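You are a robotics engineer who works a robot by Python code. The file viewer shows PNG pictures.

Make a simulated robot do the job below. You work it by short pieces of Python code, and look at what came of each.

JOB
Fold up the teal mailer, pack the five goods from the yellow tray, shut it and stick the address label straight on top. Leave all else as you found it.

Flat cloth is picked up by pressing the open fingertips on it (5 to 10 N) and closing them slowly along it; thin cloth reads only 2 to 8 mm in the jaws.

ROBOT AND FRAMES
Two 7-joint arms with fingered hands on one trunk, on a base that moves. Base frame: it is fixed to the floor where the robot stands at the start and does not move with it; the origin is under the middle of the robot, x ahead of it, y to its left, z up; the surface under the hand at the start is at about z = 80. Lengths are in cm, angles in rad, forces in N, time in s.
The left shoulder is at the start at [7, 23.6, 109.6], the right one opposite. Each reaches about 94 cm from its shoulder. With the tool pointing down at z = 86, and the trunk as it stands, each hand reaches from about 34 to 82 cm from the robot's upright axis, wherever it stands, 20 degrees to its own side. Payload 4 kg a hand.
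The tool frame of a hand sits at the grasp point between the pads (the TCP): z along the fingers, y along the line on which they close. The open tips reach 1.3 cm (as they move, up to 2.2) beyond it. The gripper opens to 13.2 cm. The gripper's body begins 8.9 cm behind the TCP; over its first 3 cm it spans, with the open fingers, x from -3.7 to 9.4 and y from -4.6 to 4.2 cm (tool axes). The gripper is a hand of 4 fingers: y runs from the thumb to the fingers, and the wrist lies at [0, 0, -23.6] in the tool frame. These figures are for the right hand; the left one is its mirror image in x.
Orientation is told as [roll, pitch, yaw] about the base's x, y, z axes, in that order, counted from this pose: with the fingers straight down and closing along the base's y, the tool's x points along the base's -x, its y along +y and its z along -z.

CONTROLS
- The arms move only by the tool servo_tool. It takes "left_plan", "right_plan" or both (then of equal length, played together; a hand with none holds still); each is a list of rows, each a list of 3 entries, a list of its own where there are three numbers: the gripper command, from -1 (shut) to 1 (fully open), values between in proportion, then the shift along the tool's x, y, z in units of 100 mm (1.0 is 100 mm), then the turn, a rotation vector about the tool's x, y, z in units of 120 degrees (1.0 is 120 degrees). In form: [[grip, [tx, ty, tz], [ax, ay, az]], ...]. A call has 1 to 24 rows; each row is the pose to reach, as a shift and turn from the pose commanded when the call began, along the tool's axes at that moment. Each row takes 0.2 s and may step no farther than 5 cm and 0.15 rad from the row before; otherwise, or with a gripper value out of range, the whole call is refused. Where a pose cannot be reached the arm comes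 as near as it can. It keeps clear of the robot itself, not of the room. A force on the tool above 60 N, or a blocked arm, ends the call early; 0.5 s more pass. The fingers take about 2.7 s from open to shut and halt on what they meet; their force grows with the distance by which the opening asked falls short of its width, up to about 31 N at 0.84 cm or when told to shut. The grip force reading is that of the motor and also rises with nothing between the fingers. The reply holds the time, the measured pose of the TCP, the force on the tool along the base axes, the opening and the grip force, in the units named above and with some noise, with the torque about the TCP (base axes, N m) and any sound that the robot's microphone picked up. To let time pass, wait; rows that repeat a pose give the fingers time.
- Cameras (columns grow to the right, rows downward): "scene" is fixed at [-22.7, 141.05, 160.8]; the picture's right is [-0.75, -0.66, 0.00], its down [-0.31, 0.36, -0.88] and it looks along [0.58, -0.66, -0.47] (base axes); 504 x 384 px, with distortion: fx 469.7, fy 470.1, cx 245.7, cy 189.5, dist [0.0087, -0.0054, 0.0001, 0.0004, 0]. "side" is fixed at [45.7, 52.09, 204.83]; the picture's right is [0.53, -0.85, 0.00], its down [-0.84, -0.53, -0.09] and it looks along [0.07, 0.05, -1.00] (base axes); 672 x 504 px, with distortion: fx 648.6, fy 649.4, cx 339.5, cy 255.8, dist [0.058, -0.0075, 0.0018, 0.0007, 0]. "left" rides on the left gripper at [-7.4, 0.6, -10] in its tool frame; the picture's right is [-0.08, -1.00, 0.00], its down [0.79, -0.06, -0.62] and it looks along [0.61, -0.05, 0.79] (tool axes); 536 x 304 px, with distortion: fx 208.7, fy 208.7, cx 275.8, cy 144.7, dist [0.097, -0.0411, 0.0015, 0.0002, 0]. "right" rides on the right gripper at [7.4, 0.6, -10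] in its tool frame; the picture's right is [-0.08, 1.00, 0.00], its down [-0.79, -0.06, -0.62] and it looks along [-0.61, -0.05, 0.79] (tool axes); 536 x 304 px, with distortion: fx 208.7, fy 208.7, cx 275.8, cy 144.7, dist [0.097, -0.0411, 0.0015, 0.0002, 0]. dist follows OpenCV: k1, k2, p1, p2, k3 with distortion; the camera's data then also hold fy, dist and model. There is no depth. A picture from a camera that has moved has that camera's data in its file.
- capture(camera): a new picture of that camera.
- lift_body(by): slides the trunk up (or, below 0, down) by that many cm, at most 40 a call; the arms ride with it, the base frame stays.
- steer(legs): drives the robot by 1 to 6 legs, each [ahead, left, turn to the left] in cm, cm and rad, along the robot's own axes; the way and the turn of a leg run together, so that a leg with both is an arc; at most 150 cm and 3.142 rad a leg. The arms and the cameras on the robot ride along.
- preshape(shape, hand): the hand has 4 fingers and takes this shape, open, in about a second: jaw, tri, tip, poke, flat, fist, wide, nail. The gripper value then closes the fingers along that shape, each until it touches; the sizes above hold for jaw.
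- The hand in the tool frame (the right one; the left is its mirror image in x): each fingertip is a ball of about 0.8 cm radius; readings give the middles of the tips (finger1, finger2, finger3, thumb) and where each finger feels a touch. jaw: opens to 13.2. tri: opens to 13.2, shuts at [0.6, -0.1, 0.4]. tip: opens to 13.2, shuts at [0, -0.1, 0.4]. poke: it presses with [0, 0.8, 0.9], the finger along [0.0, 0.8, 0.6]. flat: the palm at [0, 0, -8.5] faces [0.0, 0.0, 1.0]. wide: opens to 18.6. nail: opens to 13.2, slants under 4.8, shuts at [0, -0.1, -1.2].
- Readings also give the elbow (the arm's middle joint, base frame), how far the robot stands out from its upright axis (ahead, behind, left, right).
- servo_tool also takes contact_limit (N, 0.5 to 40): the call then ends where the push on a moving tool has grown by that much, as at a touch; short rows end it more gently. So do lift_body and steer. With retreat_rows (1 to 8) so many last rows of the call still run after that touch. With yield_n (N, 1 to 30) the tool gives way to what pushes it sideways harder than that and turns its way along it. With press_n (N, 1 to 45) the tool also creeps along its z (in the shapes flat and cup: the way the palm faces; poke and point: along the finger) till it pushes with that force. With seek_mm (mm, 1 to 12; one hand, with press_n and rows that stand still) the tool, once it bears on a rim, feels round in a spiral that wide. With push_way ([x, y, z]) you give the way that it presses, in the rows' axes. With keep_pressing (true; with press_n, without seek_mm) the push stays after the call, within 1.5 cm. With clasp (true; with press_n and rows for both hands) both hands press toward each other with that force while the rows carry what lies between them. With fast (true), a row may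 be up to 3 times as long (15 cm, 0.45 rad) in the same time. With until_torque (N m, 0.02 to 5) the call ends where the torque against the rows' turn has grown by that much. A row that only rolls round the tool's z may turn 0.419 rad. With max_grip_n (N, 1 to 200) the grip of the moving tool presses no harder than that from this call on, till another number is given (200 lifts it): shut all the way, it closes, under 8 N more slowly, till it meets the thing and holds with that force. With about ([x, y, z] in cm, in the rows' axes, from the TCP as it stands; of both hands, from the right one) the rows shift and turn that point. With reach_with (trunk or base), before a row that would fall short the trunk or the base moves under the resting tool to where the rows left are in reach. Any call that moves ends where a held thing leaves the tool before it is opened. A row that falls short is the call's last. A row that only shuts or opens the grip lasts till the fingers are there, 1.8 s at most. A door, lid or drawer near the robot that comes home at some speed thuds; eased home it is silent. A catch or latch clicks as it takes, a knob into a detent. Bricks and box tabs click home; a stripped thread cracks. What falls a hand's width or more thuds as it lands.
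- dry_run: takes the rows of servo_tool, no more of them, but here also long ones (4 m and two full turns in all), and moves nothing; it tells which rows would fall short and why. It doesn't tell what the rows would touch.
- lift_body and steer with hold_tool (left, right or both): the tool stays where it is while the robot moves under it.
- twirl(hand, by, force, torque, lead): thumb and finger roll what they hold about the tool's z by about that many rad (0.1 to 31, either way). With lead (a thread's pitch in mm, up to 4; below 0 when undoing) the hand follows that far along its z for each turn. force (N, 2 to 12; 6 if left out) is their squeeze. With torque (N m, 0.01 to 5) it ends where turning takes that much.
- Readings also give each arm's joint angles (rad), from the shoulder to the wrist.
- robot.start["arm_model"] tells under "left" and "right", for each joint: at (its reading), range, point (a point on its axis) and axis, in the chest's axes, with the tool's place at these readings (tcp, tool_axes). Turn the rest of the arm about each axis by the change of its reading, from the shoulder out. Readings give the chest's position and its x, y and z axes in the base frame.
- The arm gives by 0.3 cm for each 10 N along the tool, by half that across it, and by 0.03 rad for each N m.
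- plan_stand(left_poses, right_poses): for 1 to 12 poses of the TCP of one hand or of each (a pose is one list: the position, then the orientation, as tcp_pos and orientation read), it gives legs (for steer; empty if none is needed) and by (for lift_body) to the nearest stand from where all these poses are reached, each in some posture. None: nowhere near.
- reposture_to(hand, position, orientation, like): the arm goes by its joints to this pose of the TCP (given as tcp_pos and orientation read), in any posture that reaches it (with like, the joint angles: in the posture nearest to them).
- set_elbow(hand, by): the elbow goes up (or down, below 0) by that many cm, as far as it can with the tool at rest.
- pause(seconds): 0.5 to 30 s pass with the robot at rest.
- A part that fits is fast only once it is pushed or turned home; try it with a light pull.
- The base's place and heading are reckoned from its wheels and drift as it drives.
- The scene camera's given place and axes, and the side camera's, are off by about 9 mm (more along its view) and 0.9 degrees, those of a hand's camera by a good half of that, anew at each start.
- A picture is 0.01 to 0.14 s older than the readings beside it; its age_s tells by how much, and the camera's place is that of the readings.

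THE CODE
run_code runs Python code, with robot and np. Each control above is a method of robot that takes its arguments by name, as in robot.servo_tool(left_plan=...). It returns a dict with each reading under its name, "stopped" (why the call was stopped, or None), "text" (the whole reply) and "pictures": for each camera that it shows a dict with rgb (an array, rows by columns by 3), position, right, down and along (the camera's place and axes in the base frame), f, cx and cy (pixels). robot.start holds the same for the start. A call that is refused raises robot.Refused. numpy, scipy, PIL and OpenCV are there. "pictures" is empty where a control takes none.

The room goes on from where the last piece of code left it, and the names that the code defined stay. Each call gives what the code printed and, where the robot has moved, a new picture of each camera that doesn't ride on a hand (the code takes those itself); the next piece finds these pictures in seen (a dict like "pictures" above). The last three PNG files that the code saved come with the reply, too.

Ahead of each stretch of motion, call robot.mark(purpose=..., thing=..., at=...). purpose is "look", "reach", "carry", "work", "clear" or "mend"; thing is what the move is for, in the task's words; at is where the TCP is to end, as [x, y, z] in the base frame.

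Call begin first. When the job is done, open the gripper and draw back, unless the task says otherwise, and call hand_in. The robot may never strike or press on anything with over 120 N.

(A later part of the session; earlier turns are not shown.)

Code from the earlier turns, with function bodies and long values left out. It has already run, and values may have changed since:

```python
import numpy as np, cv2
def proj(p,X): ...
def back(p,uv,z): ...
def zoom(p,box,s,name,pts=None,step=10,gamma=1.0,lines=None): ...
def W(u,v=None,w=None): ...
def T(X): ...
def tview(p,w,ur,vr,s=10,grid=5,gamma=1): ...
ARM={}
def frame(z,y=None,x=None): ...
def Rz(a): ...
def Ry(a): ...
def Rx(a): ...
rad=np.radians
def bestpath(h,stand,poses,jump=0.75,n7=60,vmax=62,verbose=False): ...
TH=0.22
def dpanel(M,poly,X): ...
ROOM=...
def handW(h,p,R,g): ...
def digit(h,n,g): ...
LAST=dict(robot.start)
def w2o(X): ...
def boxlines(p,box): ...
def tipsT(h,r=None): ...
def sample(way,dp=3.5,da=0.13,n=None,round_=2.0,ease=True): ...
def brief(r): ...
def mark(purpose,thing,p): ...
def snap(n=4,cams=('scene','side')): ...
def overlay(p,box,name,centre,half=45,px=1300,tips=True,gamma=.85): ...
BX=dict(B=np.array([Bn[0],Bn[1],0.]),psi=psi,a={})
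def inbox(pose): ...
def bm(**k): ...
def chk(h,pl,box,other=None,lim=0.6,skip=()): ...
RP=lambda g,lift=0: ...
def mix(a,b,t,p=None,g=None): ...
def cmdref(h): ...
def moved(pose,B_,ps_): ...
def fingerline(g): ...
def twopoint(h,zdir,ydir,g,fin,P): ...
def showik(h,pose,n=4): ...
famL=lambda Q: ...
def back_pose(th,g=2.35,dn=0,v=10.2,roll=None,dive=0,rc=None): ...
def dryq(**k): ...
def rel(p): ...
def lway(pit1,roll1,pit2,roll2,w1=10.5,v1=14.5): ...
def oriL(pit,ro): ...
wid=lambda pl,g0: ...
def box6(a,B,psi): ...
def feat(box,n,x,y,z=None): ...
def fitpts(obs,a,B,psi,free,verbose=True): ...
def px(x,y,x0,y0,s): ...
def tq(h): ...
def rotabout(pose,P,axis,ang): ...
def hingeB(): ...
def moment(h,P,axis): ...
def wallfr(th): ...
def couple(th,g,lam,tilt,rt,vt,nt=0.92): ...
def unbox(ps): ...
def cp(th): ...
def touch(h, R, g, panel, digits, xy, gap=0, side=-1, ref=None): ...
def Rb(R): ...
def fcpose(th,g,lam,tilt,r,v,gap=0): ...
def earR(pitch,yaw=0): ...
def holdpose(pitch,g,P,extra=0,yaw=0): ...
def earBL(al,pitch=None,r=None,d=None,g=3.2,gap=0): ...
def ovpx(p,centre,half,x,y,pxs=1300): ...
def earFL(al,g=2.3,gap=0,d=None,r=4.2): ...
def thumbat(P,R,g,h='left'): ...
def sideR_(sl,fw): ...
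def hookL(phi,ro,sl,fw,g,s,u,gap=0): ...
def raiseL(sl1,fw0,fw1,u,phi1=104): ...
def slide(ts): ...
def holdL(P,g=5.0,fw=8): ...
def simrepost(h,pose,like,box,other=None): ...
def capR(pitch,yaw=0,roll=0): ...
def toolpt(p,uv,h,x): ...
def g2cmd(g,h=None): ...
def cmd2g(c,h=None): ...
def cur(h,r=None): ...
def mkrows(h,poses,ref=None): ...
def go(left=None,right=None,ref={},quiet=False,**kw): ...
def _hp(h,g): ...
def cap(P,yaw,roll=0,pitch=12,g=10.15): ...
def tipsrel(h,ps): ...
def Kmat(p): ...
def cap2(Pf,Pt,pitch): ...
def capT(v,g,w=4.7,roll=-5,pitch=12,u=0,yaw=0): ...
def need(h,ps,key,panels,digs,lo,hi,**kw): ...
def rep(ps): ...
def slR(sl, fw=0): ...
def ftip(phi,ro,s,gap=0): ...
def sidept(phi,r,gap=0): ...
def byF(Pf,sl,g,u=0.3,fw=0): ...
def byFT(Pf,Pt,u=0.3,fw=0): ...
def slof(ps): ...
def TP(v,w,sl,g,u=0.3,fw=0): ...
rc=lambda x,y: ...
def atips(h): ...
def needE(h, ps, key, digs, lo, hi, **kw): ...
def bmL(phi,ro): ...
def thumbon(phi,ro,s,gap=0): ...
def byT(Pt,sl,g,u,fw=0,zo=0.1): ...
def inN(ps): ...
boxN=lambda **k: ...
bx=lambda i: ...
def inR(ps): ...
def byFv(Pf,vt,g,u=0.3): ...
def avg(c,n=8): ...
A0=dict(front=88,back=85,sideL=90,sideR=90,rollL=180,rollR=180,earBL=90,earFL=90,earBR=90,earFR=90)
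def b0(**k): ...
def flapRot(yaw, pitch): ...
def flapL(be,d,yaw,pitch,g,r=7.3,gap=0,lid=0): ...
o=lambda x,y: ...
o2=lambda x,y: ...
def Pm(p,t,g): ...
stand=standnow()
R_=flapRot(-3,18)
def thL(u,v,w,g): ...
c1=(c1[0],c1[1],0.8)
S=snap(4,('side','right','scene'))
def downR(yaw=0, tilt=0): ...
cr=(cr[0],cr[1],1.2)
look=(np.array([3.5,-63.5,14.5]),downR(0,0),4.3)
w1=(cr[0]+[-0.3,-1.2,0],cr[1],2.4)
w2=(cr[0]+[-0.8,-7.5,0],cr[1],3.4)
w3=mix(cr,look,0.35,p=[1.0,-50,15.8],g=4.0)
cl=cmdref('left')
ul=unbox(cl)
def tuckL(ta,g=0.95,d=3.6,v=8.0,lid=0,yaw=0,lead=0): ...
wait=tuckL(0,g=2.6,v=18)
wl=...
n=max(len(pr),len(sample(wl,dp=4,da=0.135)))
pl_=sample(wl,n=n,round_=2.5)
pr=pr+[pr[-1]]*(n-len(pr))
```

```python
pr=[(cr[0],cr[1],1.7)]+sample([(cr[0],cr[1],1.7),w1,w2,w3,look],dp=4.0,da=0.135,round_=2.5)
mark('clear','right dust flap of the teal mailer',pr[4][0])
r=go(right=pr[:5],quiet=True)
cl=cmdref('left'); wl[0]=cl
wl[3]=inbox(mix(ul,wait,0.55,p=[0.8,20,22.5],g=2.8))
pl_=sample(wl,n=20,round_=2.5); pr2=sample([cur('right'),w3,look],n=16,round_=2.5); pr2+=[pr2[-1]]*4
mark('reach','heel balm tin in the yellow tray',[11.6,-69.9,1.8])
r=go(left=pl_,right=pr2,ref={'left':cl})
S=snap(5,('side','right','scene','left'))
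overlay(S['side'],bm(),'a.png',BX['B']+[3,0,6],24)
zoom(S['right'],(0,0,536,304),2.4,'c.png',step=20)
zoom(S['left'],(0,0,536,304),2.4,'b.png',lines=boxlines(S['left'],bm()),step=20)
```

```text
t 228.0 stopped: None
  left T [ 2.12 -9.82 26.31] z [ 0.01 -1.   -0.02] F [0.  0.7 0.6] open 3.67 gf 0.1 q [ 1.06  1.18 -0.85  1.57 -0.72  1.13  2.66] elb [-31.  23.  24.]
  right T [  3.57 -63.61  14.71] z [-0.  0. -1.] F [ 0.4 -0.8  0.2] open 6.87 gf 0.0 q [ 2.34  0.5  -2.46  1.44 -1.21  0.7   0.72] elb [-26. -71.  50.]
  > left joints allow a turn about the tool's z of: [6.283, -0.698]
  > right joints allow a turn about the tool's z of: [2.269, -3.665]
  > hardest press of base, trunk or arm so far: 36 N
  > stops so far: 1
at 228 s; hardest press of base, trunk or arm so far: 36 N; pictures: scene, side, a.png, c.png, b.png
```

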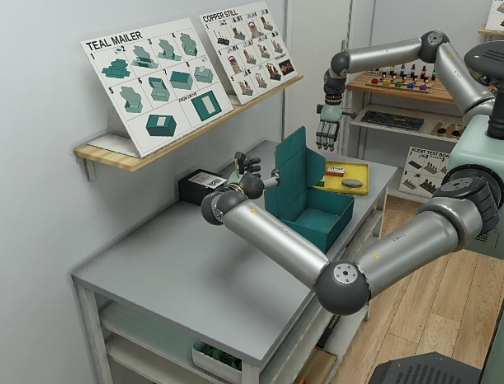

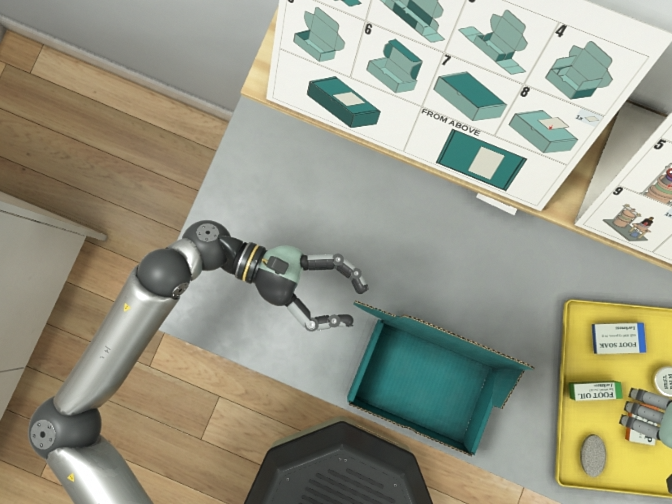

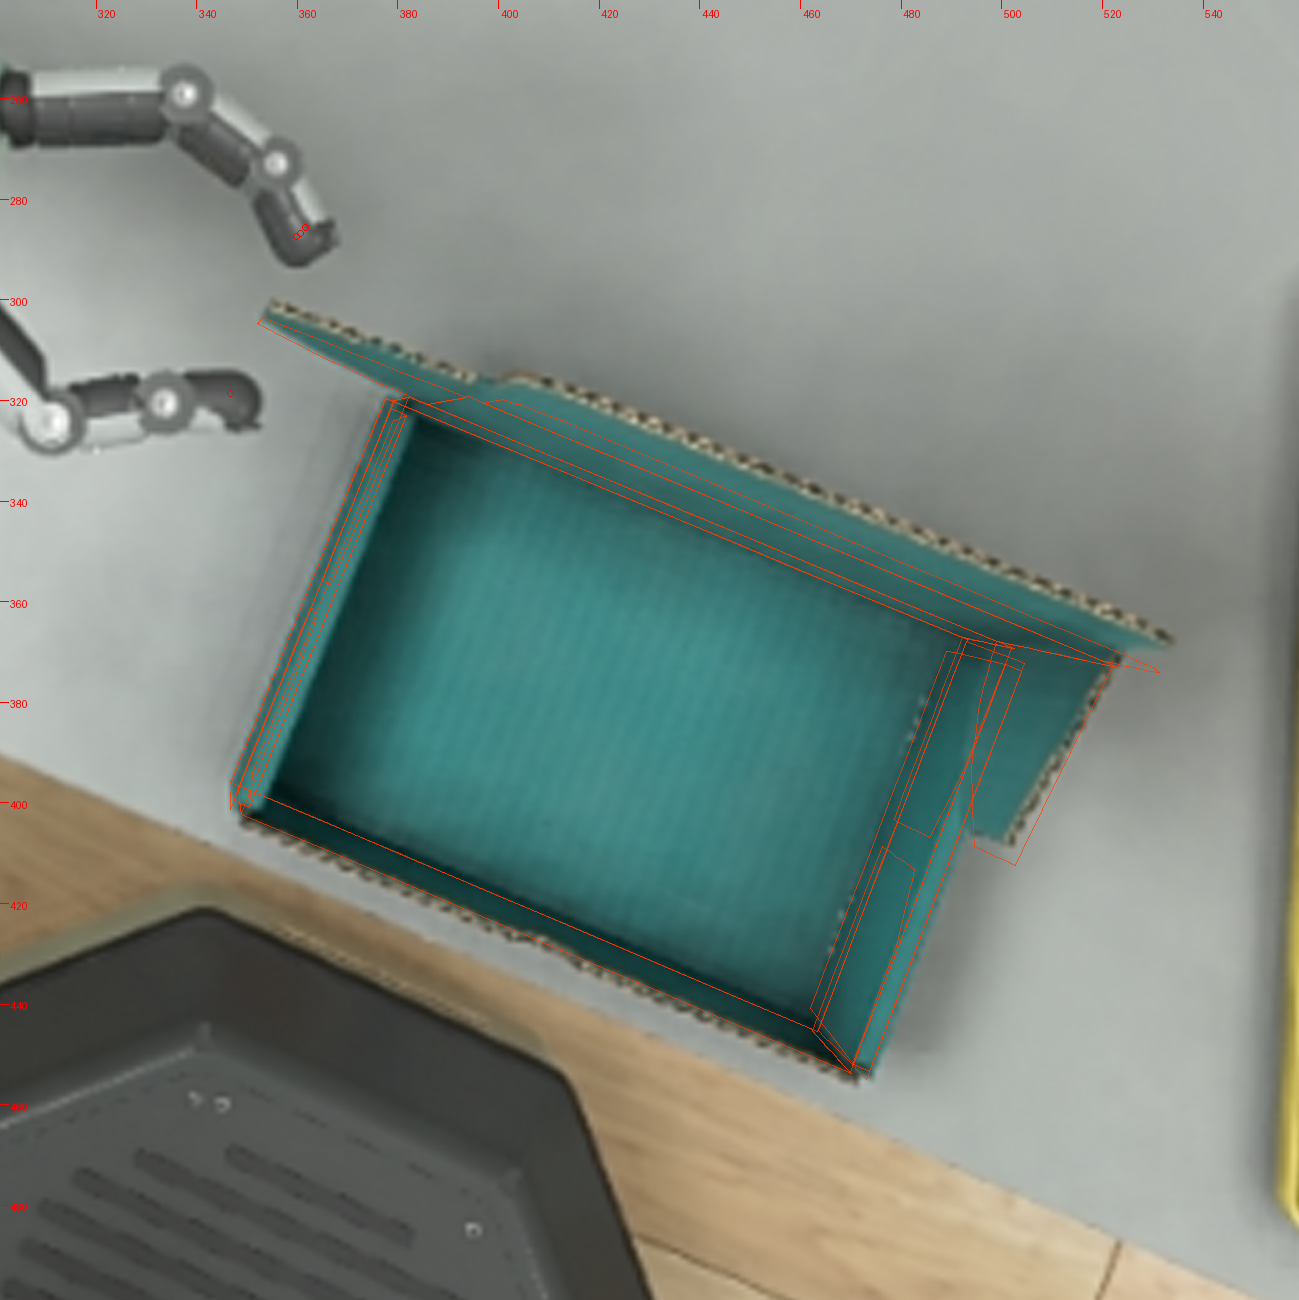

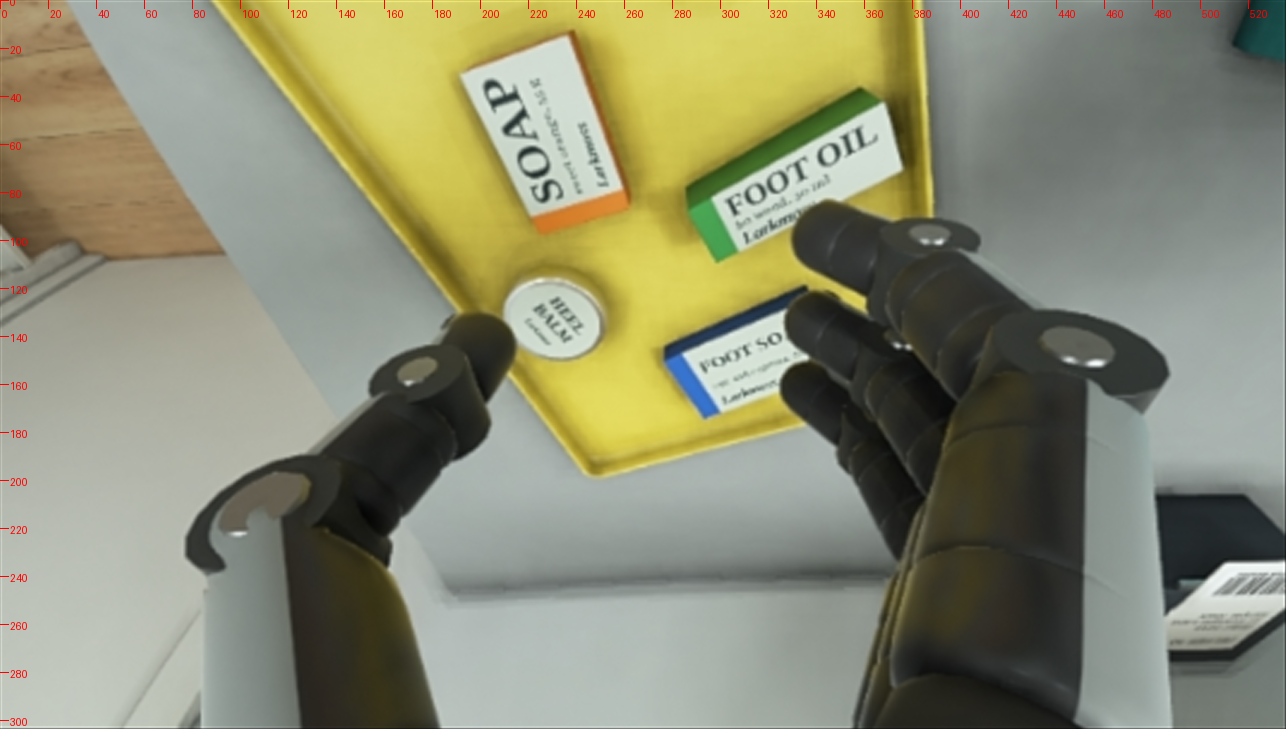

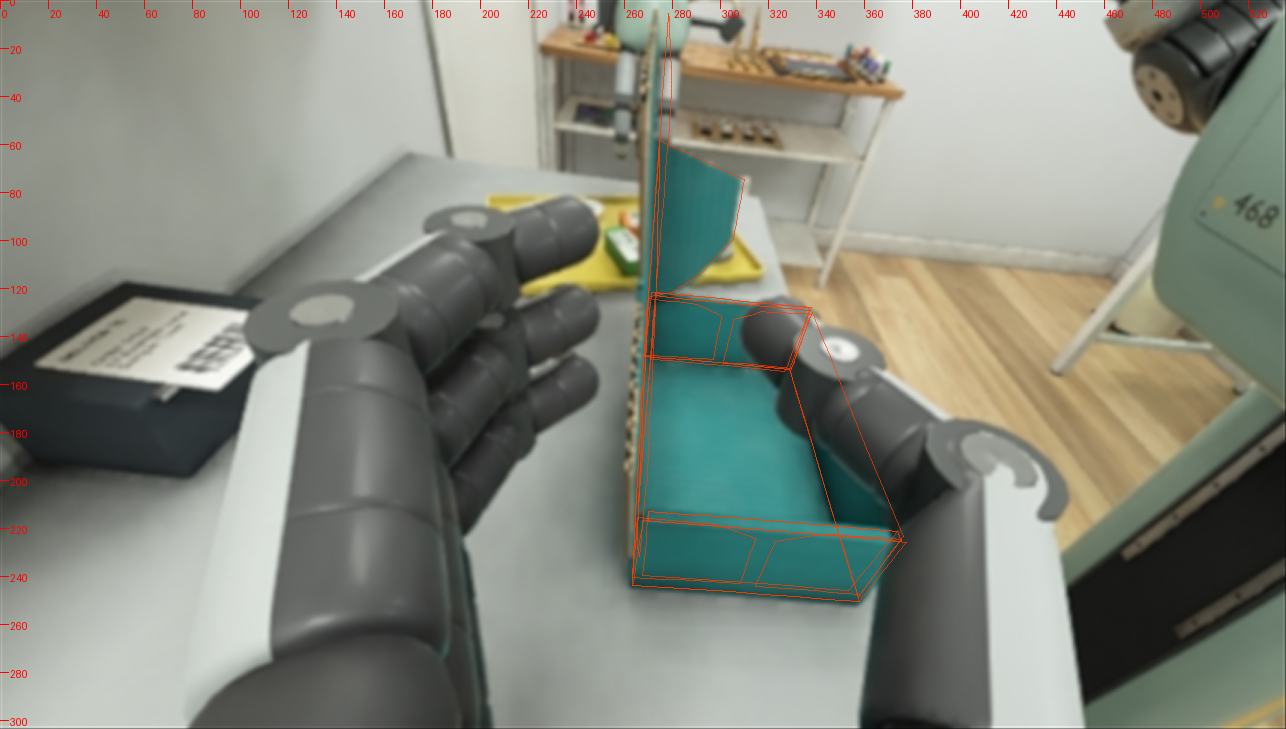

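```python
PR1=S['right']; PS=S['side']
zoom(PR1,(180,0,390,190),6,'c.png',step=10)
```

```text
at 228 s; hardest press of base, trunk or arm so far: 36 N; pictures: c.png
```

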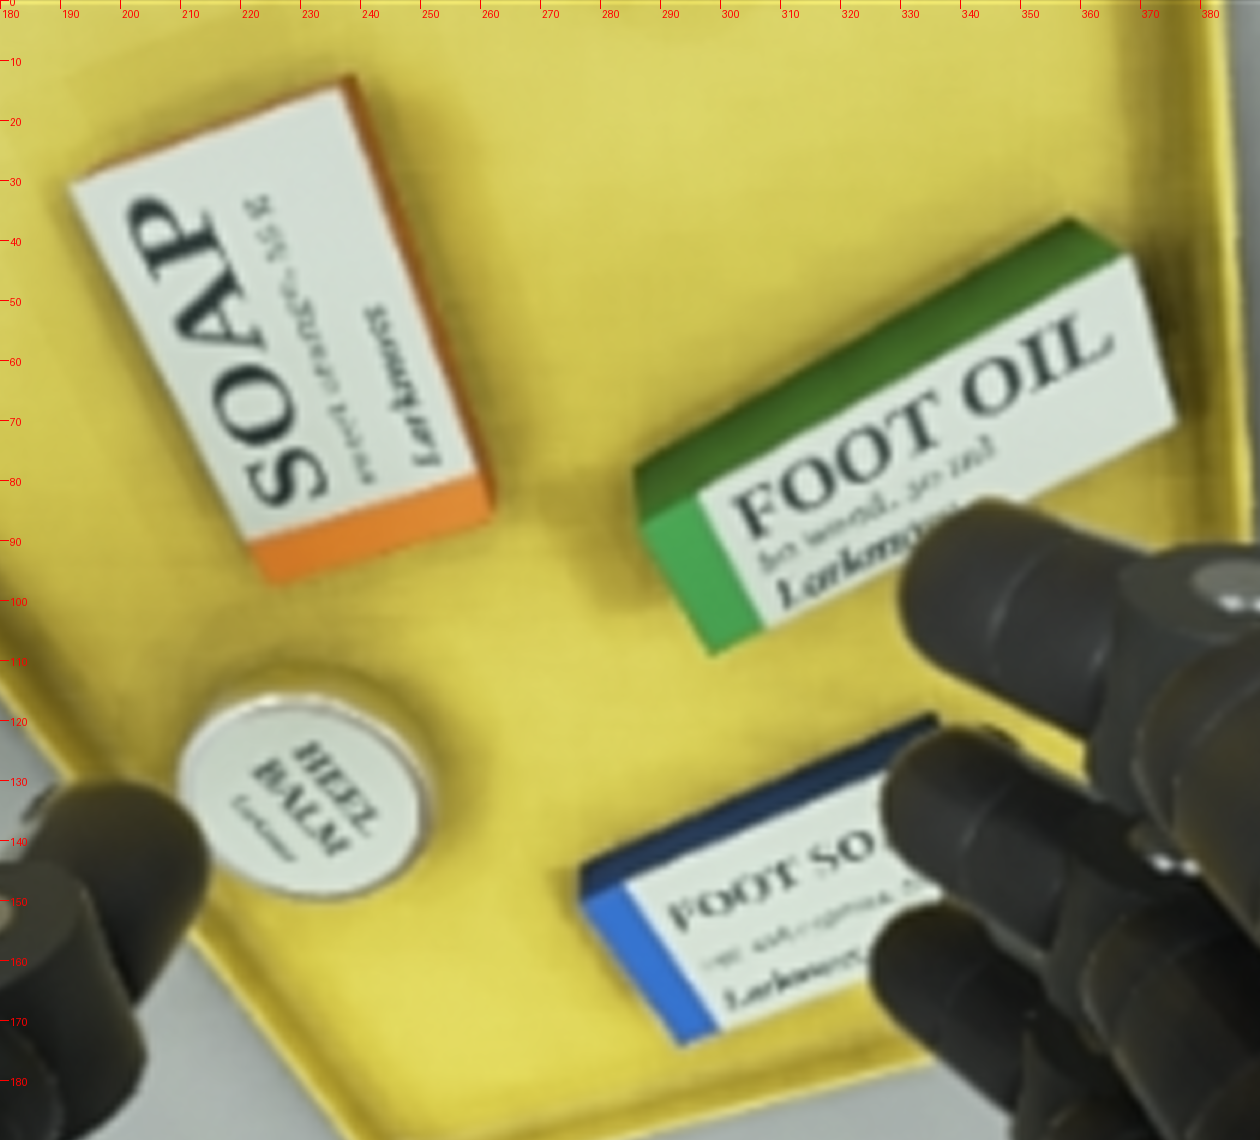

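```python
import inspect
S=snap(6,('side','scene','right'))
PS=S['side']; PR1=S['right']; PSc=S['scene']
print(proj(PS,[W(0,-50,2),W(20,-50,2),W(20,-75,2),W(-12,-75,2),W(-12,-50,2)]).round(0))
zoom(PR1,(130,0,430,220),4,'a.png',step=10)
c=proj(PS,[W(5,-63,2)])[0]
zoom(PS,(int(c[0]-90),int(c[1]-90),int(c[0]+90),int(c[1]+90)),6,'b.png',step=10)
c=proj(PSc,[W(5,-63,2)])[0]
zoom(PSc,(int(c[0]-60),int(c[1]-45),int(c[0]+60),int(c[1]+45)),8,'c.png',step=10)
```

```text
[[546. 397.]
 [584. 297.]
 [714. 350.]
 [655. 516.]
 [523. 459.]]
at 228 s; hardest press of base, trunk or arm so far: 36 N; pictures: a.png, b.png, c.png
```

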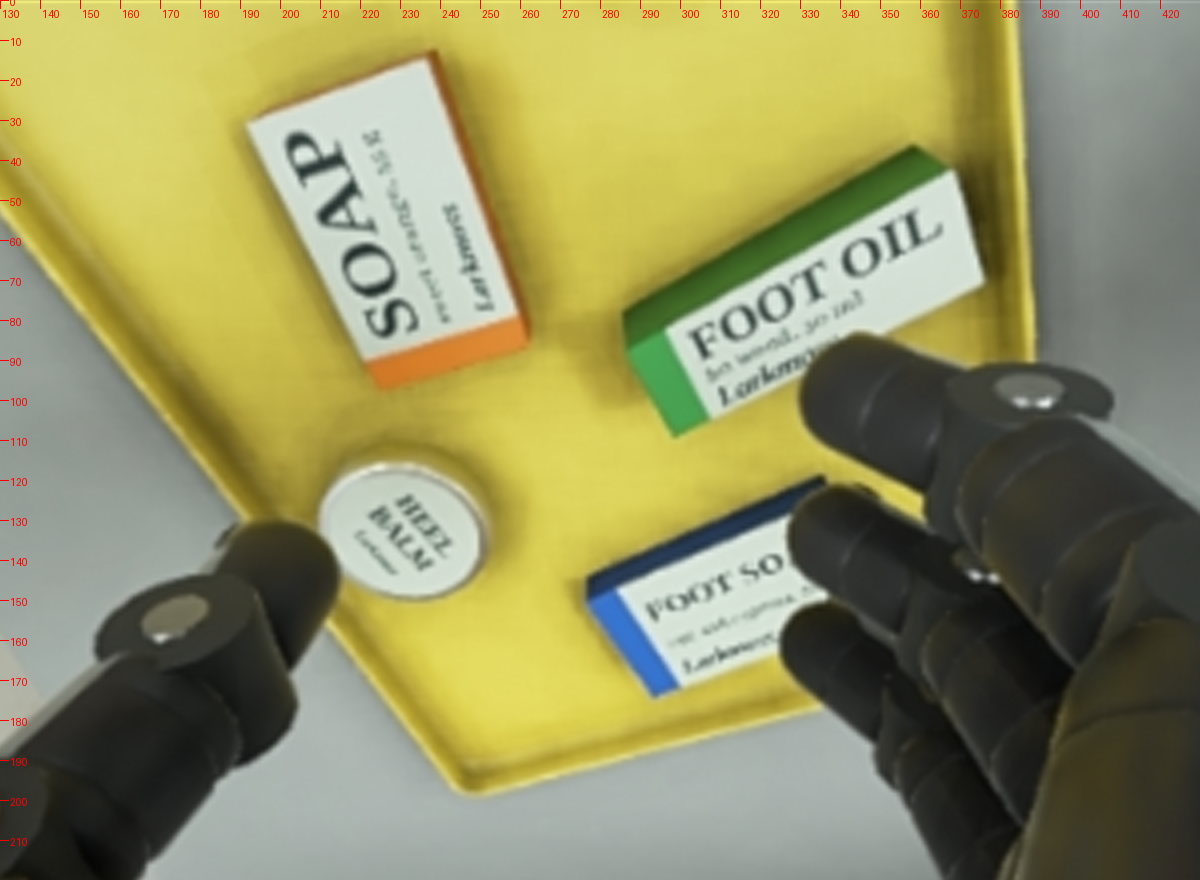

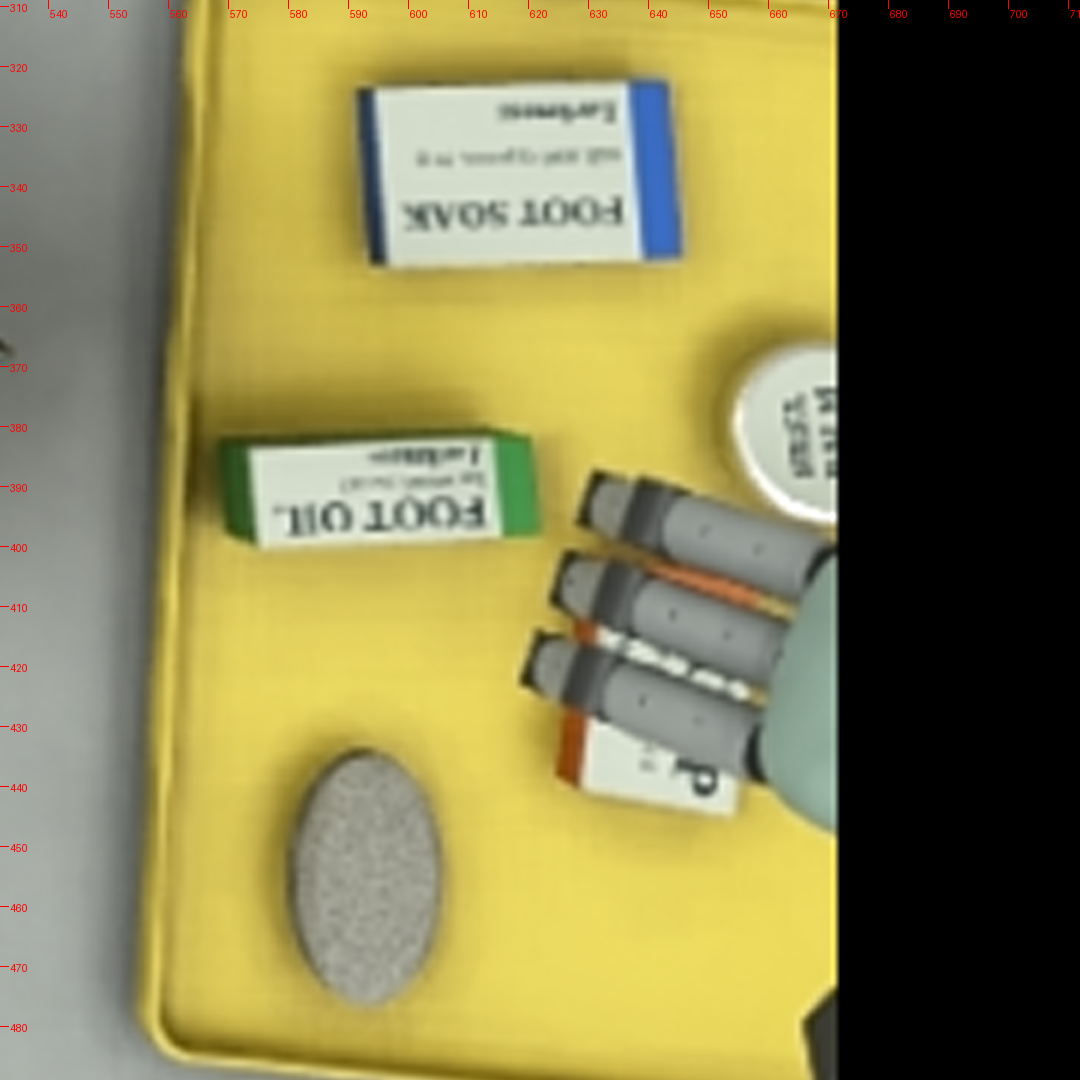

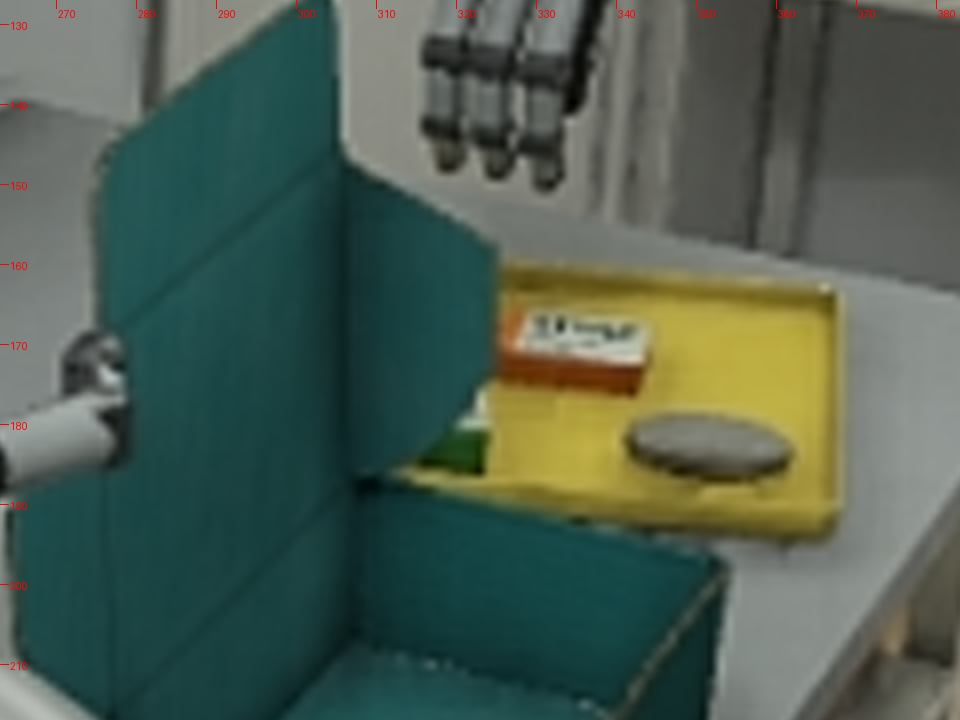

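```python
from scipy.optimize import least_squares
c=proj(PS,[W(5,-63,2)])[0]; x0,y0=int(c[0]-90),int(c[1]-90)
sp=lambda x,y:(x0+x/6,y0+y/6); hp=lambda x,y:(130+x/4,y/4)
def cub(x,a,b,t,fl):
    u,v,th,L,Wd,Hh=x
    return np.array([u,v,fl])+Rz(th)@np.array([a*L/2,b*Wd/2,t*Hh])
# a: along long axis, b: across (left of long axis)
OBS={'soak':([ (PS,sp(373,87),-1,1,1),(PS,sp(667,79),1,1,1),(PS,sp(683,257),1,-1,1),(PS,sp(388,266),-1,-1,1),(PS,sp(357,90),-1,1,0),(PS,sp(370,265),-1,-1,0),
   (PR1,hp(586,600),1,-1,1),(PR1,hp(655,699),1,1,1),(PR1,hp(587,576),1,-1,0)],[15.4,-58.7,rad(-66),9,5.5,1.5]),
 'oil':([(PS,sp(246,447),-1,1,1),(PS,sp(532,436),1,1,1),(PS,sp(541,535),1,-1,1),(PS,sp(258,547),-1,-1,1),(PS,sp(219,436),-1,1,0),(PS,sp(228,535),-1,-1,0),
   (PR1,hp(953,169),-1,-1,1),(PR1,hp(985,282),-1,1,1),(PR1,hp(675,438),1,1,1),(PR1,hp(627,350),1,-1,1),(PR1,hp(913,145),-1,-1,0),(PR1,hp(623,312),1,-1,0)],[4.8,-58,rad(-66),8.4,3,3]),
 'soap':([(PS,sp(580,789),-1,1,1),(PS,sp(737,815),-1,-1,1),(PS,sp(556,779),-1,1,0),
   (PR1,hp(246,123),-1,-1,1),(PR1,hp(428,56),-1,1,1),(PR1,hp(529,344),1,1,1),(PR1,hp(377,390),1,-1,1),(PR1,hp(436,50),-1,1,0)],[2.5,-68,rad(12),6.7,4.7,2.4])}
def fitall(x,ret=False):
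    res=[]; fl=x[18]; d=np.r_[x[19:21],0]
    for i,(n,(ob,_)) in enumerate(OBS.items()):
        for p,uv,a,b,t in ob:
            X=cub(x[6*i:6*i+6],a,b,t,fl)+(d if p is PS else 0)
            res+=list((proj(p,W(X))[0]-uv)*(3 if p is PS else 1.2))
    res+=[(fl-0.3)/0.15,d[0]/.3,d[1]/.3]
    return np.array(res)
r=least_squares(fitall,np.r_[np.concatenate([v[1] for v in OBS.values()]),0.3,0,0]); x=r.x
for i,n in enumerate(OBS): print(n,x[6*i:6*i+2].round(2),round(np.degrees(x[6*i+2]),1),x[6*i+3:6*i+6].round(2))
print(x[18:].round(2),np.abs(r.fun).max().round(2),r.fun.round(1))
GF=x.copy()
for w in (1.5,2,2.5,3):
    print(w,'tin hand',T(back(PR1,[hp(402,532),hp(319,522),hp(487,545)],80+w)).round(2).tolist(),'side',T(back(PS,[sp(733,420),sp(822,344),sp(830,522)],80+w)).round(2).tolist())
print('pumice',T(back(PS,[sp(366,878),sp(365,748),sp(365,1008),sp(290,878),sp(442,878)],81.5)).round(2).tolist())
tview(PR1,2.0,(-3,22),(-78,-50),36).save('a.png'); tview(PS,3.0,(-20,26),(-78,-44),24).save('b.png')
```

```text
soak [ 15.37 -58.84] -65.3 [9.   5.48 1.35]
oil [  4.63 -57.85] -64.7 [8.48 2.98 2.77]
soap [  2.36 -67.98] 12.7 [6.92 4.68 1.51]
[0.45 0.12 0.02] 1.68 [ 0.1  0.9  0.4 -0.1  0.3  0.2 -0.1  0.5 -0.3 -1.   0.3 -0.5  0.6 -0.   0.6 -1.2  0.2  0.1  1.7 -0.1 -0.4 -0.6  0.  -0.1  0.2 -0.3 -0.8  0.4 -1.
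 -0.4 -0.3 -0.2 -0.6 -0.  -0.1 -0.3 -0.4  0.1  0.6 -0.8 -0.4 -0.1 -0.5 -0.1 -0.6  1.5  0.6 -0.1 -0.5  1.  -0.2  0.8  0.5 -0.2  0.4 -0.2  0.1 -0.1
  1.   0.4  0.1]
1.5 tin hand [[11.56, -70.06, 1.5], [10.95, -72.68, 1.5], [12.32, -67.32, 1.5]] side [[10.85, -67.2, 1.5], [14.07, -68.9, 1.5], [9.08, -70.9, 1.5]]
2 tin hand [[11.23, -69.9, 2.0], [10.63, -72.46, 2.0], [11.97, -67.22, 2.0]] side [[10.8, -66.97, 2.0], [14.01, -68.66, 2.0], [9.04, -70.65, 2.0]]
2.5 tin hand [[10.89, -69.74, 2.5], [10.3, -72.25, 2.5], [11.62, -67.12, 2.5]] side [[10.76, -66.73, 2.5], [13.96, -68.41, 2.5], [9.01, -70.4, 2.5]]
3 tin hand [[10.56, -69.58, 3.0], [9.98, -72.03, 3.0], [11.27, -67.02, 3.0]] side [[10.72, -66.49, 3.0], [13.9, -68.17, 3.0], [8.97, -70.14, 3.0]]
pumice [[-6.42, -61.64, 1.5], [-2.79, -60.31, 1.5], [-10.03, -62.9, 1.5], [-7.32, -59.54, 1.5], [-5.52, -63.74, 1.5]]
at 228 s; hardest press of base, trunk or arm so far: 36 N; pictures: a.png, b.png
```

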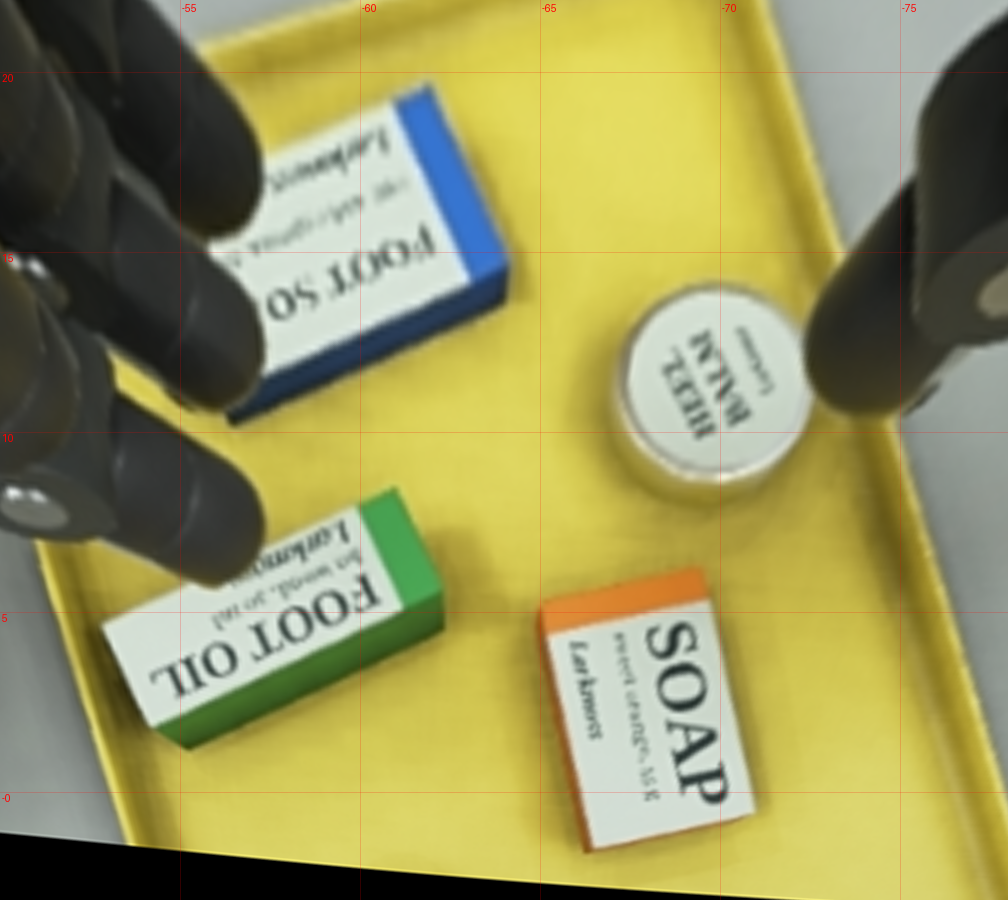

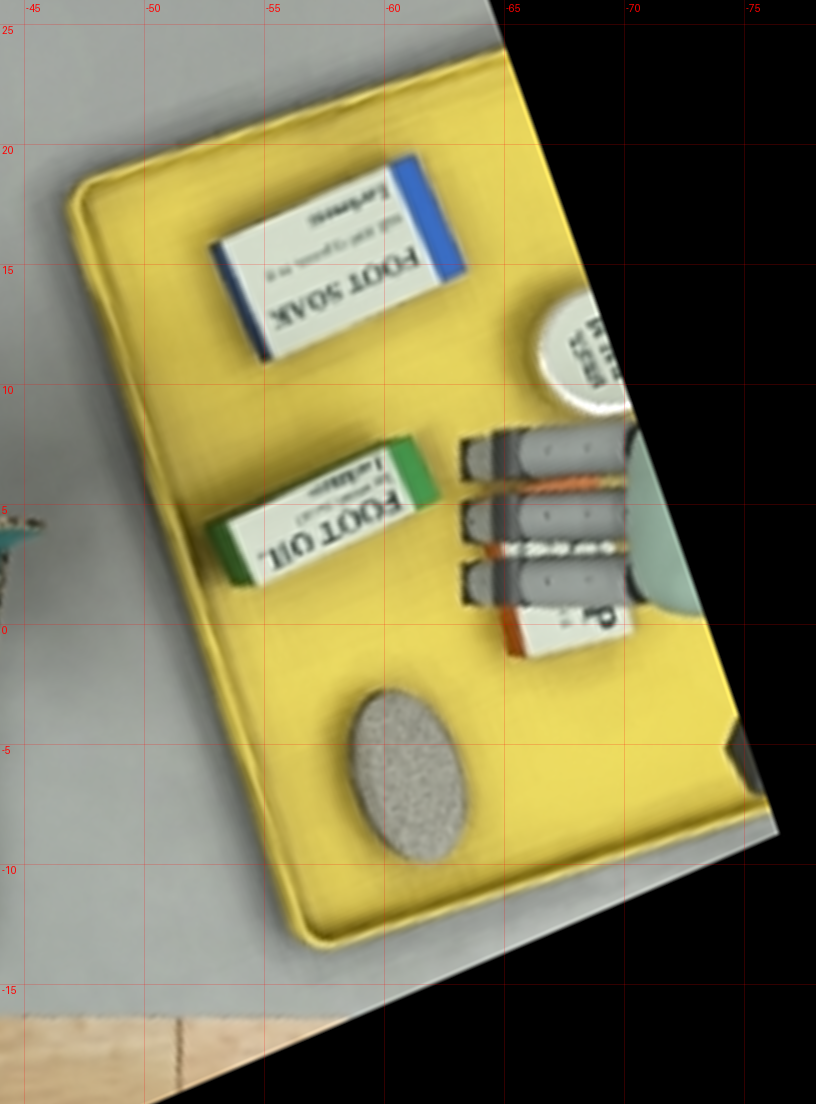

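```python
for g in (2.3,2.8,3.1,3.5,4.0,4.3,5): print(g,digit('right','fm',g).round(2),digit('right','th',g).round(2))
print(tipsT('right').round(2),cur('right'))
print(ROOM)
```

```text
2.3 [0.  2.3 0.5] [ 0.  -2.5  0.4]
2.8 [0.  2.8 0.5] [ 0.  -3.   0.4]
3.1 [0.  3.1 0.5] [ 0.  -3.3  0.4]
3.5 [0.  3.5 0.5] [ 0.  -3.7  0.4]
4.0 [0.  4.  0.5] [ 0.  -4.2  0.4]
4.3 [0.  4.3 0.5] [ 0.  -4.5  0.4]
5 [0.  5.  0.5] [ 0.  -5.2  0.4]
[[  1.34 -59.43  14.24]
 [  3.61 -59.4   14.17]
 [  5.91 -59.45  14.05]
 [  3.6  -67.97  14.36]] (array([  3.568, -63.607,  14.71 ]), array([[-1.   ,  0.003, -0.002],
       [ 0.003,  1.   ,  0.   ],
       [ 0.002,  0.   , -1.   ]]), 4.3)
{'table': ((-17.05, -86, -3), (43.5, 25.7, 0)), 'shelf': ((23.4, -100, 31.3), (44, 16.8, 70)), 'printer': ((31.7, -33.7, 0), (43, -21.8, 7.1)), 'counter': ((-150, 64.0, -80), (-5.0, 130, 10.8)), 'stove': ((-60, 85, 0), (-10, 130, 30)), 'tray': ((-14, -80, 0), (26, -47, 3.0))}
at 228 s; hardest press of base, trunk or arm so far: 36 N; pictures: none, as the robot has not moved
```

```python
FL=0.42
GD={'heel balm tin':dict(c=np.array([11.4,-69.85]),yaw=-62,L=5.4,Wd=5.4,H=1.33,z=FL,rnd=True),
    'soap':dict(c=np.array([2.38,-67.98]),yaw=12.7,L=6.92,Wd=4.68,H=1.5,z=FL),
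    'foot soak':dict(c=np.array([15.4,-58.83]),yaw=-65.3,L=9,Wd=5.48,H=1.36,z=FL),
    'foot oil':dict(c=np.array([4.66,-57.85]),yaw=-64.7,L=8.48,Wd=2.98,H=2.8,z=FL),
    'pumice':dict(c=np.array([-6.45,-61.62]),yaw=19.5,L=7.7,Wd=4.6,H=2.0,z=FL,rnd=True)}
TRAYC=np.array([[18.0,-47.0],[-13.7,-57.2],[-6.9,-80.3],[24.4,-70.2]])
def dgood(d,X):
    Y=(X-np.r_[d['c'],d['z']+d['H']/2])@Rz(rad(d['yaw'])); hs=np.array([d['L'],d['Wd'],d['H']])/2
    if d.get('rnd'):
        rr=np.hypot(Y[:,0]/hs[0],Y[:,1]/hs[1]); a=np.maximum(np.hypot(Y[:,0],Y[:,1])*(1-1/np.maximum(rr,1e-6)),0); return np.hypot(a,np.maximum(np.abs(Y[:,2])-hs[2],0))
    return np.linalg.norm(np.maximum(np.abs(Y)-hs,0),axis=1)
def dtray(X):
    best=np.full(len(X),99.)
    for i in range(4):
        a,b=TRAYC[i],TRAYC[(i+1)%4]; t=np.clip((X[:,:2]-a)@(b-a)/((b-a)@(b-a)),0,1)
        dd=np.maximum(np.linalg.norm(X[:,:2]-a-t[:,None]*(b-a),axis=1)-0.9,0)
        best=np.minimum(best,np.hypot(dd,np.maximum(X[:,2]-2.1,0)))
    return best
ROOM.pop('tray',None)
def chkg(h,pl,held=None,lim=1.0,box=None,skip=()):
    worst={}; box=box or bm()
    for i,ps in enumerate(pl):
        for k,(X,r) in handW(h,*ps).items():
            c=[((dgood(d,X)-r).min(),n) for n,d in GD.items() if n not in skip and not(held and n==held[0])]+[((dtray(X)-r).min(),'tray')]
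            for d,n in c:
                if d<lim and d<worst.get((k,n),(9,))[0]: worst[(k,n)]=(round(float(d),1),i)
        if held:
            X=ps[0]+held[1]@ps[1].T
            c=[(dgood(d,X).min(),n) for n,d in GD.items() if n!=held[0]]+[(dtray(X).min(),'tray')]+[(dpanel(M,poly,X).min(),n) for n,(M,poly) in box.items()]
            for d,n in c:
                if d<lim and d<worst.get(('HELD',n),(9,))[0]: worst[('HELD',n)]=(round(float(d),1),i)
    print('  goods:',sorted([(v[0],v[1],*k) for k,v in worst.items()])[:10]); chk(h,pl,box,other=handW('left' if h=='right' else 'right',*cur('left' if h=='right' else 'right')),lim=lim)
def grasp(n,w=1.8,off=0,tilt=0,open_=0.8):
    d=GD[n]; R=downR(d['yaw'],tilt); ax=Rz(rad(d['yaw']))
    return (np.r_[d['c'],w]+ax@[off,0.1,0],R,d['Wd']/2+0.7+open_)
def heldpts(n,ps):
    d=GD[n]; a=np.array([[x,y,z] for x in np.linspace(-.5,.5,7) for y in np.linspace(-.5,.5,5) for z in (0,1)])*[d['L'],d['Wd'],d['H']]
    if d.get('rnd'): a=a[np.hypot(a[:,0]/d['L'],a[:,1]/d['Wd'])<=.51]
    X=np.r_[d['c'],d['z']]+a@Rz(rad(d['yaw'])).T
    return (n,(X-ps[0])@ps[1])
def placepose(n,gp,c,z,yaw=0):
    d=GD[n]; M=Rz(rad(yaw-d['yaw'])+BX['psi']); C=rel([c[0],c[1],z])
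    return (C+M@(gp[0]-np.r_[d['c'],d['z']]),M@gp[1],0.8)
n='heel balm tin'; gp=grasp(n,open_=0.8); c0=cur('right')
pl=sample([c0,(gp[0]+[-.3,.3,5.5],gp[1],gp[2]),gp],dp=3.5,da=.14)
chkg('right',pl,skip=(n,)); print(dryq(right=pl))
pp=placepose(n,gp,(-2.7,-3.7),0.3)
def carryway(gp,pp,hgt=11.8,ur=-4.8):
    g=0.8; a=(gp[0],gp[1],g)
    p1=gp[0]+[0,0,4]; p2=rel([ur,-20,hgt]); p3=rel([min(ur+.5,unbox(pp)[0][0]),-6,hgt]); 
    return [a,(p1,gp[1],g),mix(a,pp,1,p2,g),(p3,pp[1],g),(pp[0]+[0,0,3.5],pp[1],g),pp]
cw=sample(carryway(gp,pp),dp=4.2,da=.14,round_=3)
chkg('right',[(p,R,3.5) for p,R,g in cw],held=heldpts(n,gp))
for q in cw: print(unbox(q)[0].round(1),end='')
print(bestpath('right',stand,[(p,R) for p,R,g in pl+cw])[0])
```

```text
goods: [(0.8, 10, 'fc', 'foot soak')]
right 11 rows; near: [(0.5, 10, 'fcT', 'table'), (0.5, 10, 'fmT', 'table'), (0.5, 10, 'foT', 'table'), (0.6, 10, 'thT', 'table')]
every row is in reach
  goods: [(0.1, 15, 'HELD', 'floor'), (0.8, 0, 'HELD', 'tray')]
right 16 rows; near: [(0.2, 15, 'fcT', 'floor'), (0.2, 15, 'fmT', 'floor'), (0.2, 15, 'foT', 'floor'), (0.3, 15, 'thT', 'floor'), (0.4, 15, 'fcT', 'table'), (0.4, 15, 'fmT', 'table'), (0.4, 15, 'foT', 'table'), (0.5, 15, 'thT', 'table'), (0.8, 15, 'fc', 'floor'), (0.8, 15, 'fm', 'floor')]
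[ 17.9 -42.    3.8][ 16.2 -40.3   6.2][ 13.5 -37.7   7. ][ 10.7 -35.    7.7][  7.9 -32.3   8.5][  5.1 -29.6   9.2][  2.3 -26.9   9.9][ -0.5 -24.2  10.7][ -3.2 -21.4  11.4][ -4.7 -18.   11.8][ -4.6 -14.   11.8][ -4.4 -10.   11.8][-4.1 -6.3 10.9][-3.3 -4.5  7.5][-2.7 -3.6  3.7][-2.7 -3.6  1.7]0.08507525816560957
at 228 s; hardest press of base, trunk or arm so far: 36 N; pictures: scene, side
```

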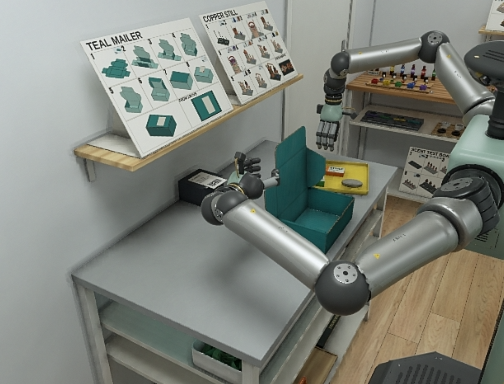

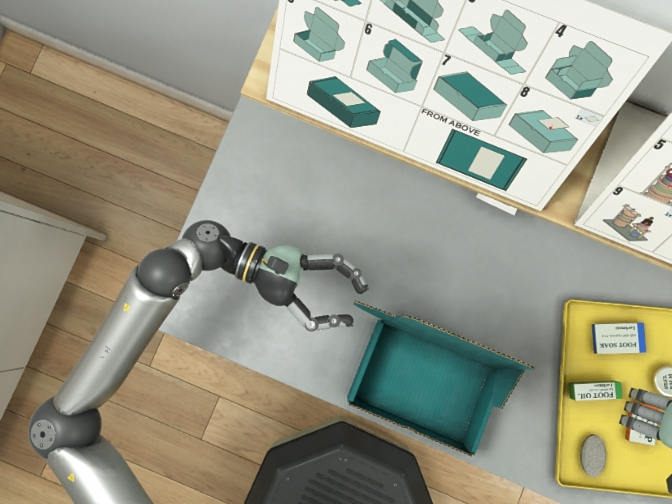

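```python
A=ARM['right']; print(A['lo'].round(2),A['hi'].round(2)); brief(LAST)
m,P=bestpath('right',stand,[(p,R) for p,R,g in pl+cw]); print(P[::2].round(2))
for n2 in GD: 
    g2=grasp(n2); print(n2); showik('right',g2,5)
```

```text
[-1.15 -0.4  -2.57  0.03 -1.47 -2.01 -3.  ] [2.97 2.57 2.57 2.51 1.47 2.01 3.  ]
t 228.0 stopped: None
  left T [ 2.12 -9.82 26.31] z [ 0.01 -1.   -0.02] F [0.  0.7 0.6] open 3.67 gf 0.1 q [ 1.06  1.18 -0.85  1.57 -0.72  1.13  2.66] elb [-31.  23.  24.]
  right T [  3.57 -63.61  14.71] z [-0.  0. -1.] F [ 0.4 -0.8  0.2] open 6.87 gf 0.0 q [ 2.34  0.5  -2.46  1.44 -1.21  0.7   0.72] elb [-26. -71.  50.]
  > left joints allow a turn about the tool's z of: [6.283, -0.698]
  > right joints allow a turn about the tool's z of: [2.269, -3.665]
  > hardest press of base, trunk or arm so far: 36 N
  > stops so far: 1
[[ 2.31  0.49 -2.46  1.39 -1.22  0.71  0.76]
 [ 2.25  0.47 -2.48  1.3  -1.2   0.72  0.97]
 [ 2.1   0.49 -2.32  1.13 -1.34  0.62  1.07]
 [ 2.05  0.44 -2.39  1.   -1.3   0.68  1.27]
 [ 1.98  0.39 -2.45  0.87 -1.25  0.74  1.47]
 [ 1.87  0.4  -2.39  0.84 -1.22  0.66  1.47]
 [ 2.01  0.44 -2.4   1.01 -1.24  0.66  1.47]
 [ 2.15  0.55 -2.32  1.42 -1.22  0.54  1.47]
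 [ 2.28  0.57 -2.33  1.73 -1.15  0.52  1.47]
 [ 2.41  0.52 -2.34  1.97 -1.04  0.54  1.47]
 [ 2.36  0.49 -2.13  2.08 -1.11  0.53  1.47]
 [ 2.44  0.23 -2.2   2.   -0.87  0.61  1.68]
 [ 2.21  0.13 -2.05  1.86 -1.02  0.5   1.68]
 [ 2.09  0.08 -2.1   1.82 -0.98  0.39  1.68]]
heel balm tin
right [ 11.5 -69.8   1.8] 7
     [ 1.77  0.42 -2.1   0.68 -1.43  0.46  1.29] [-17. -68.  35.] []
     [ 1.8   0.42 -2.19  0.73 -1.37  0.53  1.34] [-18. -68.  36.] []
     [ 1.86  0.41 -2.34  0.81 -1.26  0.63  1.44] [-18. -68.  37.] []
     [ 1.88  0.4  -2.4   0.85 -1.2   0.67  1.49] [-18. -68.  38.] []
     [ 1.93  0.39 -2.52  0.91 -1.08  0.74  1.59] [-18. -68.  39.] []
soap
right [  2.4 -67.9   1.8] 5
     [ 1.83  0.78 -1.9   1.39 -1.46  0.2   0.33] [-24. -78.  36.] []
     [ 1.94  0.75 -2.11  1.43 -1.34  0.31  0.38] [-24. -77.  38.] []
     [ 2.03  0.71 -2.26  1.46 -1.23  0.38  0.43] [-24. -77.  40.] []
     [ 2.1   0.67 -2.4   1.48 -1.13  0.44  0.48] [-24. -76.  42.] []
     [ 2.15  0.62 -2.51  1.51 -1.03  0.5   0.53] [-24. -75.  44.] []
foot soak
right [ 15.5 -58.8   1.8] 7
     [ 1.69  0.01 -2.51  0.31 -1.36  0.93  1.44] [-14. -55.  32.] [(4.5, 'arm', 'shelf')]
     [ 1.72  0.05 -2.46  0.4  -1.33  0.87  1.49] [-15. -56.  33.] [(4.6, 'arm', 'shelf')]
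     [ 1.77  0.09 -2.47  0.53 -1.25  0.85  1.59] [-15. -57.  34.] [(4.7, 'arm', 'shelf')]
     [ 1.79  0.1  -2.49  0.58 -1.2   0.86  1.64] [-15. -58.  35.] [(4.7, 'arm', 'shelf')]
     [ 1.83  0.11 -2.55  0.67 -1.1   0.88  1.74] [-15. -58.  36.] [(4.7, 'arm', 'shelf')]
foot oil
right [  4.8 -57.8   1.8] 6
     [ 1.87  0.55 -2.    1.38 -1.35  0.3   1.89] [-20. -72.  38.] []
     [ 1.95  0.52 -2.14  1.41 -1.25  0.38  1.94] [-20. -71.  40.] []
     [ 2.01  0.49 -2.26  1.44 -1.15  0.44  1.99] [-20. -70.  42.] []
     [ 2.07  0.45 -2.37  1.46 -1.05  0.5   2.04] [-21. -69.  43.] []
     [ 2.15  0.38 -2.54  1.5  -0.87  0.58  2.14] [-21. -67.  46.] []
pumice
right [ -6.5 -61.5   1.8] 3
     [ 1.86  0.9  -1.86  1.88 -1.46  0.15  0.58] [-27. -81.  36.] []
     [ 1.86  0.9  -1.86  1.88 -1.46  0.15  0.58] [-27. -81.  36.] []
     [ 2.09  0.83 -2.19  1.91 -1.25  0.25  0.63] [-27. -79.  41.] []
     [ 2.09  0.83 -2.19  1.91 -1.25  0.25  0.63] [-27. -79.  41.] []
     [ 2.24  0.74 -2.42  1.93 -1.07  0.32  0.68] [-28. -78.  45.] []
at 228 s; hardest press of base, trunk or arm so far: 36 N; pictures: none, as the robot has not moved
```

```python
mark('reach','heel balm tin',gp[0])
r=go(right=pl,max_grip_n=12)
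print(tipsT('right').round(2))
P=snap(2,('right',))['right']
def goodlines(p,n):
    d=GD[n]; M=Rz(rad(d['yaw']))
    if d.get('rnd'): a=np.array([[d['L']/2*np.cos(t),d['Wd']/2*np.sin(t),d['H'] if d['L']==d['Wd'] else d['H']/2] for t in np.linspace(0,6.283,30)])
    else:
        cs=[(-1,-1),(1,-1),(1,1),(-1,1),(-1,-1)]; a=np.array([[(x0*(1-t)+x1*t)*d['L']/2,(y0*(1-t)+y1*t)*d['Wd']/2,d['H']] for (x0,y0),(x1,y1) in zip(cs,cs[1:]) for t in np.linspace(0,1,6)])
    return proj(p,W(np.r_[d['c'],d['z']]+a@M.T))
zoom(P,(0,0,536,304),2.4,'a.png',lines=[goodlines(P,k) for k in GD],pts=proj(P,W(tipsT('right'))),step=20)
```

```text
t 230.6 stopped: None
  left T [ 2.02 -9.89 26.35] z [ 0.01 -1.   -0.02] F [0.1 0.7 0.6] open 3.67 gf 0.2 q [ 1.06  1.18 -0.84  1.57 -0.72  1.13  2.66] elb [-32.  23.  24.]
  right T [ 11.59 -69.78   1.86] z [ 0.01 -0.   -1.  ] F [-0.8 -0.2  2.9] open 6.8 gf 0.1 q [ 1.87  0.43 -2.34  0.86 -1.23  0.61  1.46] elb [-18. -68.  38.]
  > right_touch: [[2.71, 4.35, 1.41], -, [-1.98, 4.3, 1.53], -]
  > right joints allow a turn about the tool's z of: [1.745, -4.538]
  > hardest press of base, trunk or arm so far: 36 N
  > stops so far: 1
[[ 14.21 -65.84   1.4 ]
 [ 15.32 -67.82   1.34]
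 [ 16.42 -69.85   1.44]
 [  7.82 -71.86   1.46]]
at 231 s; hardest press of base, trunk or arm so far: 36 N; pictures: scene, side, a.png
```

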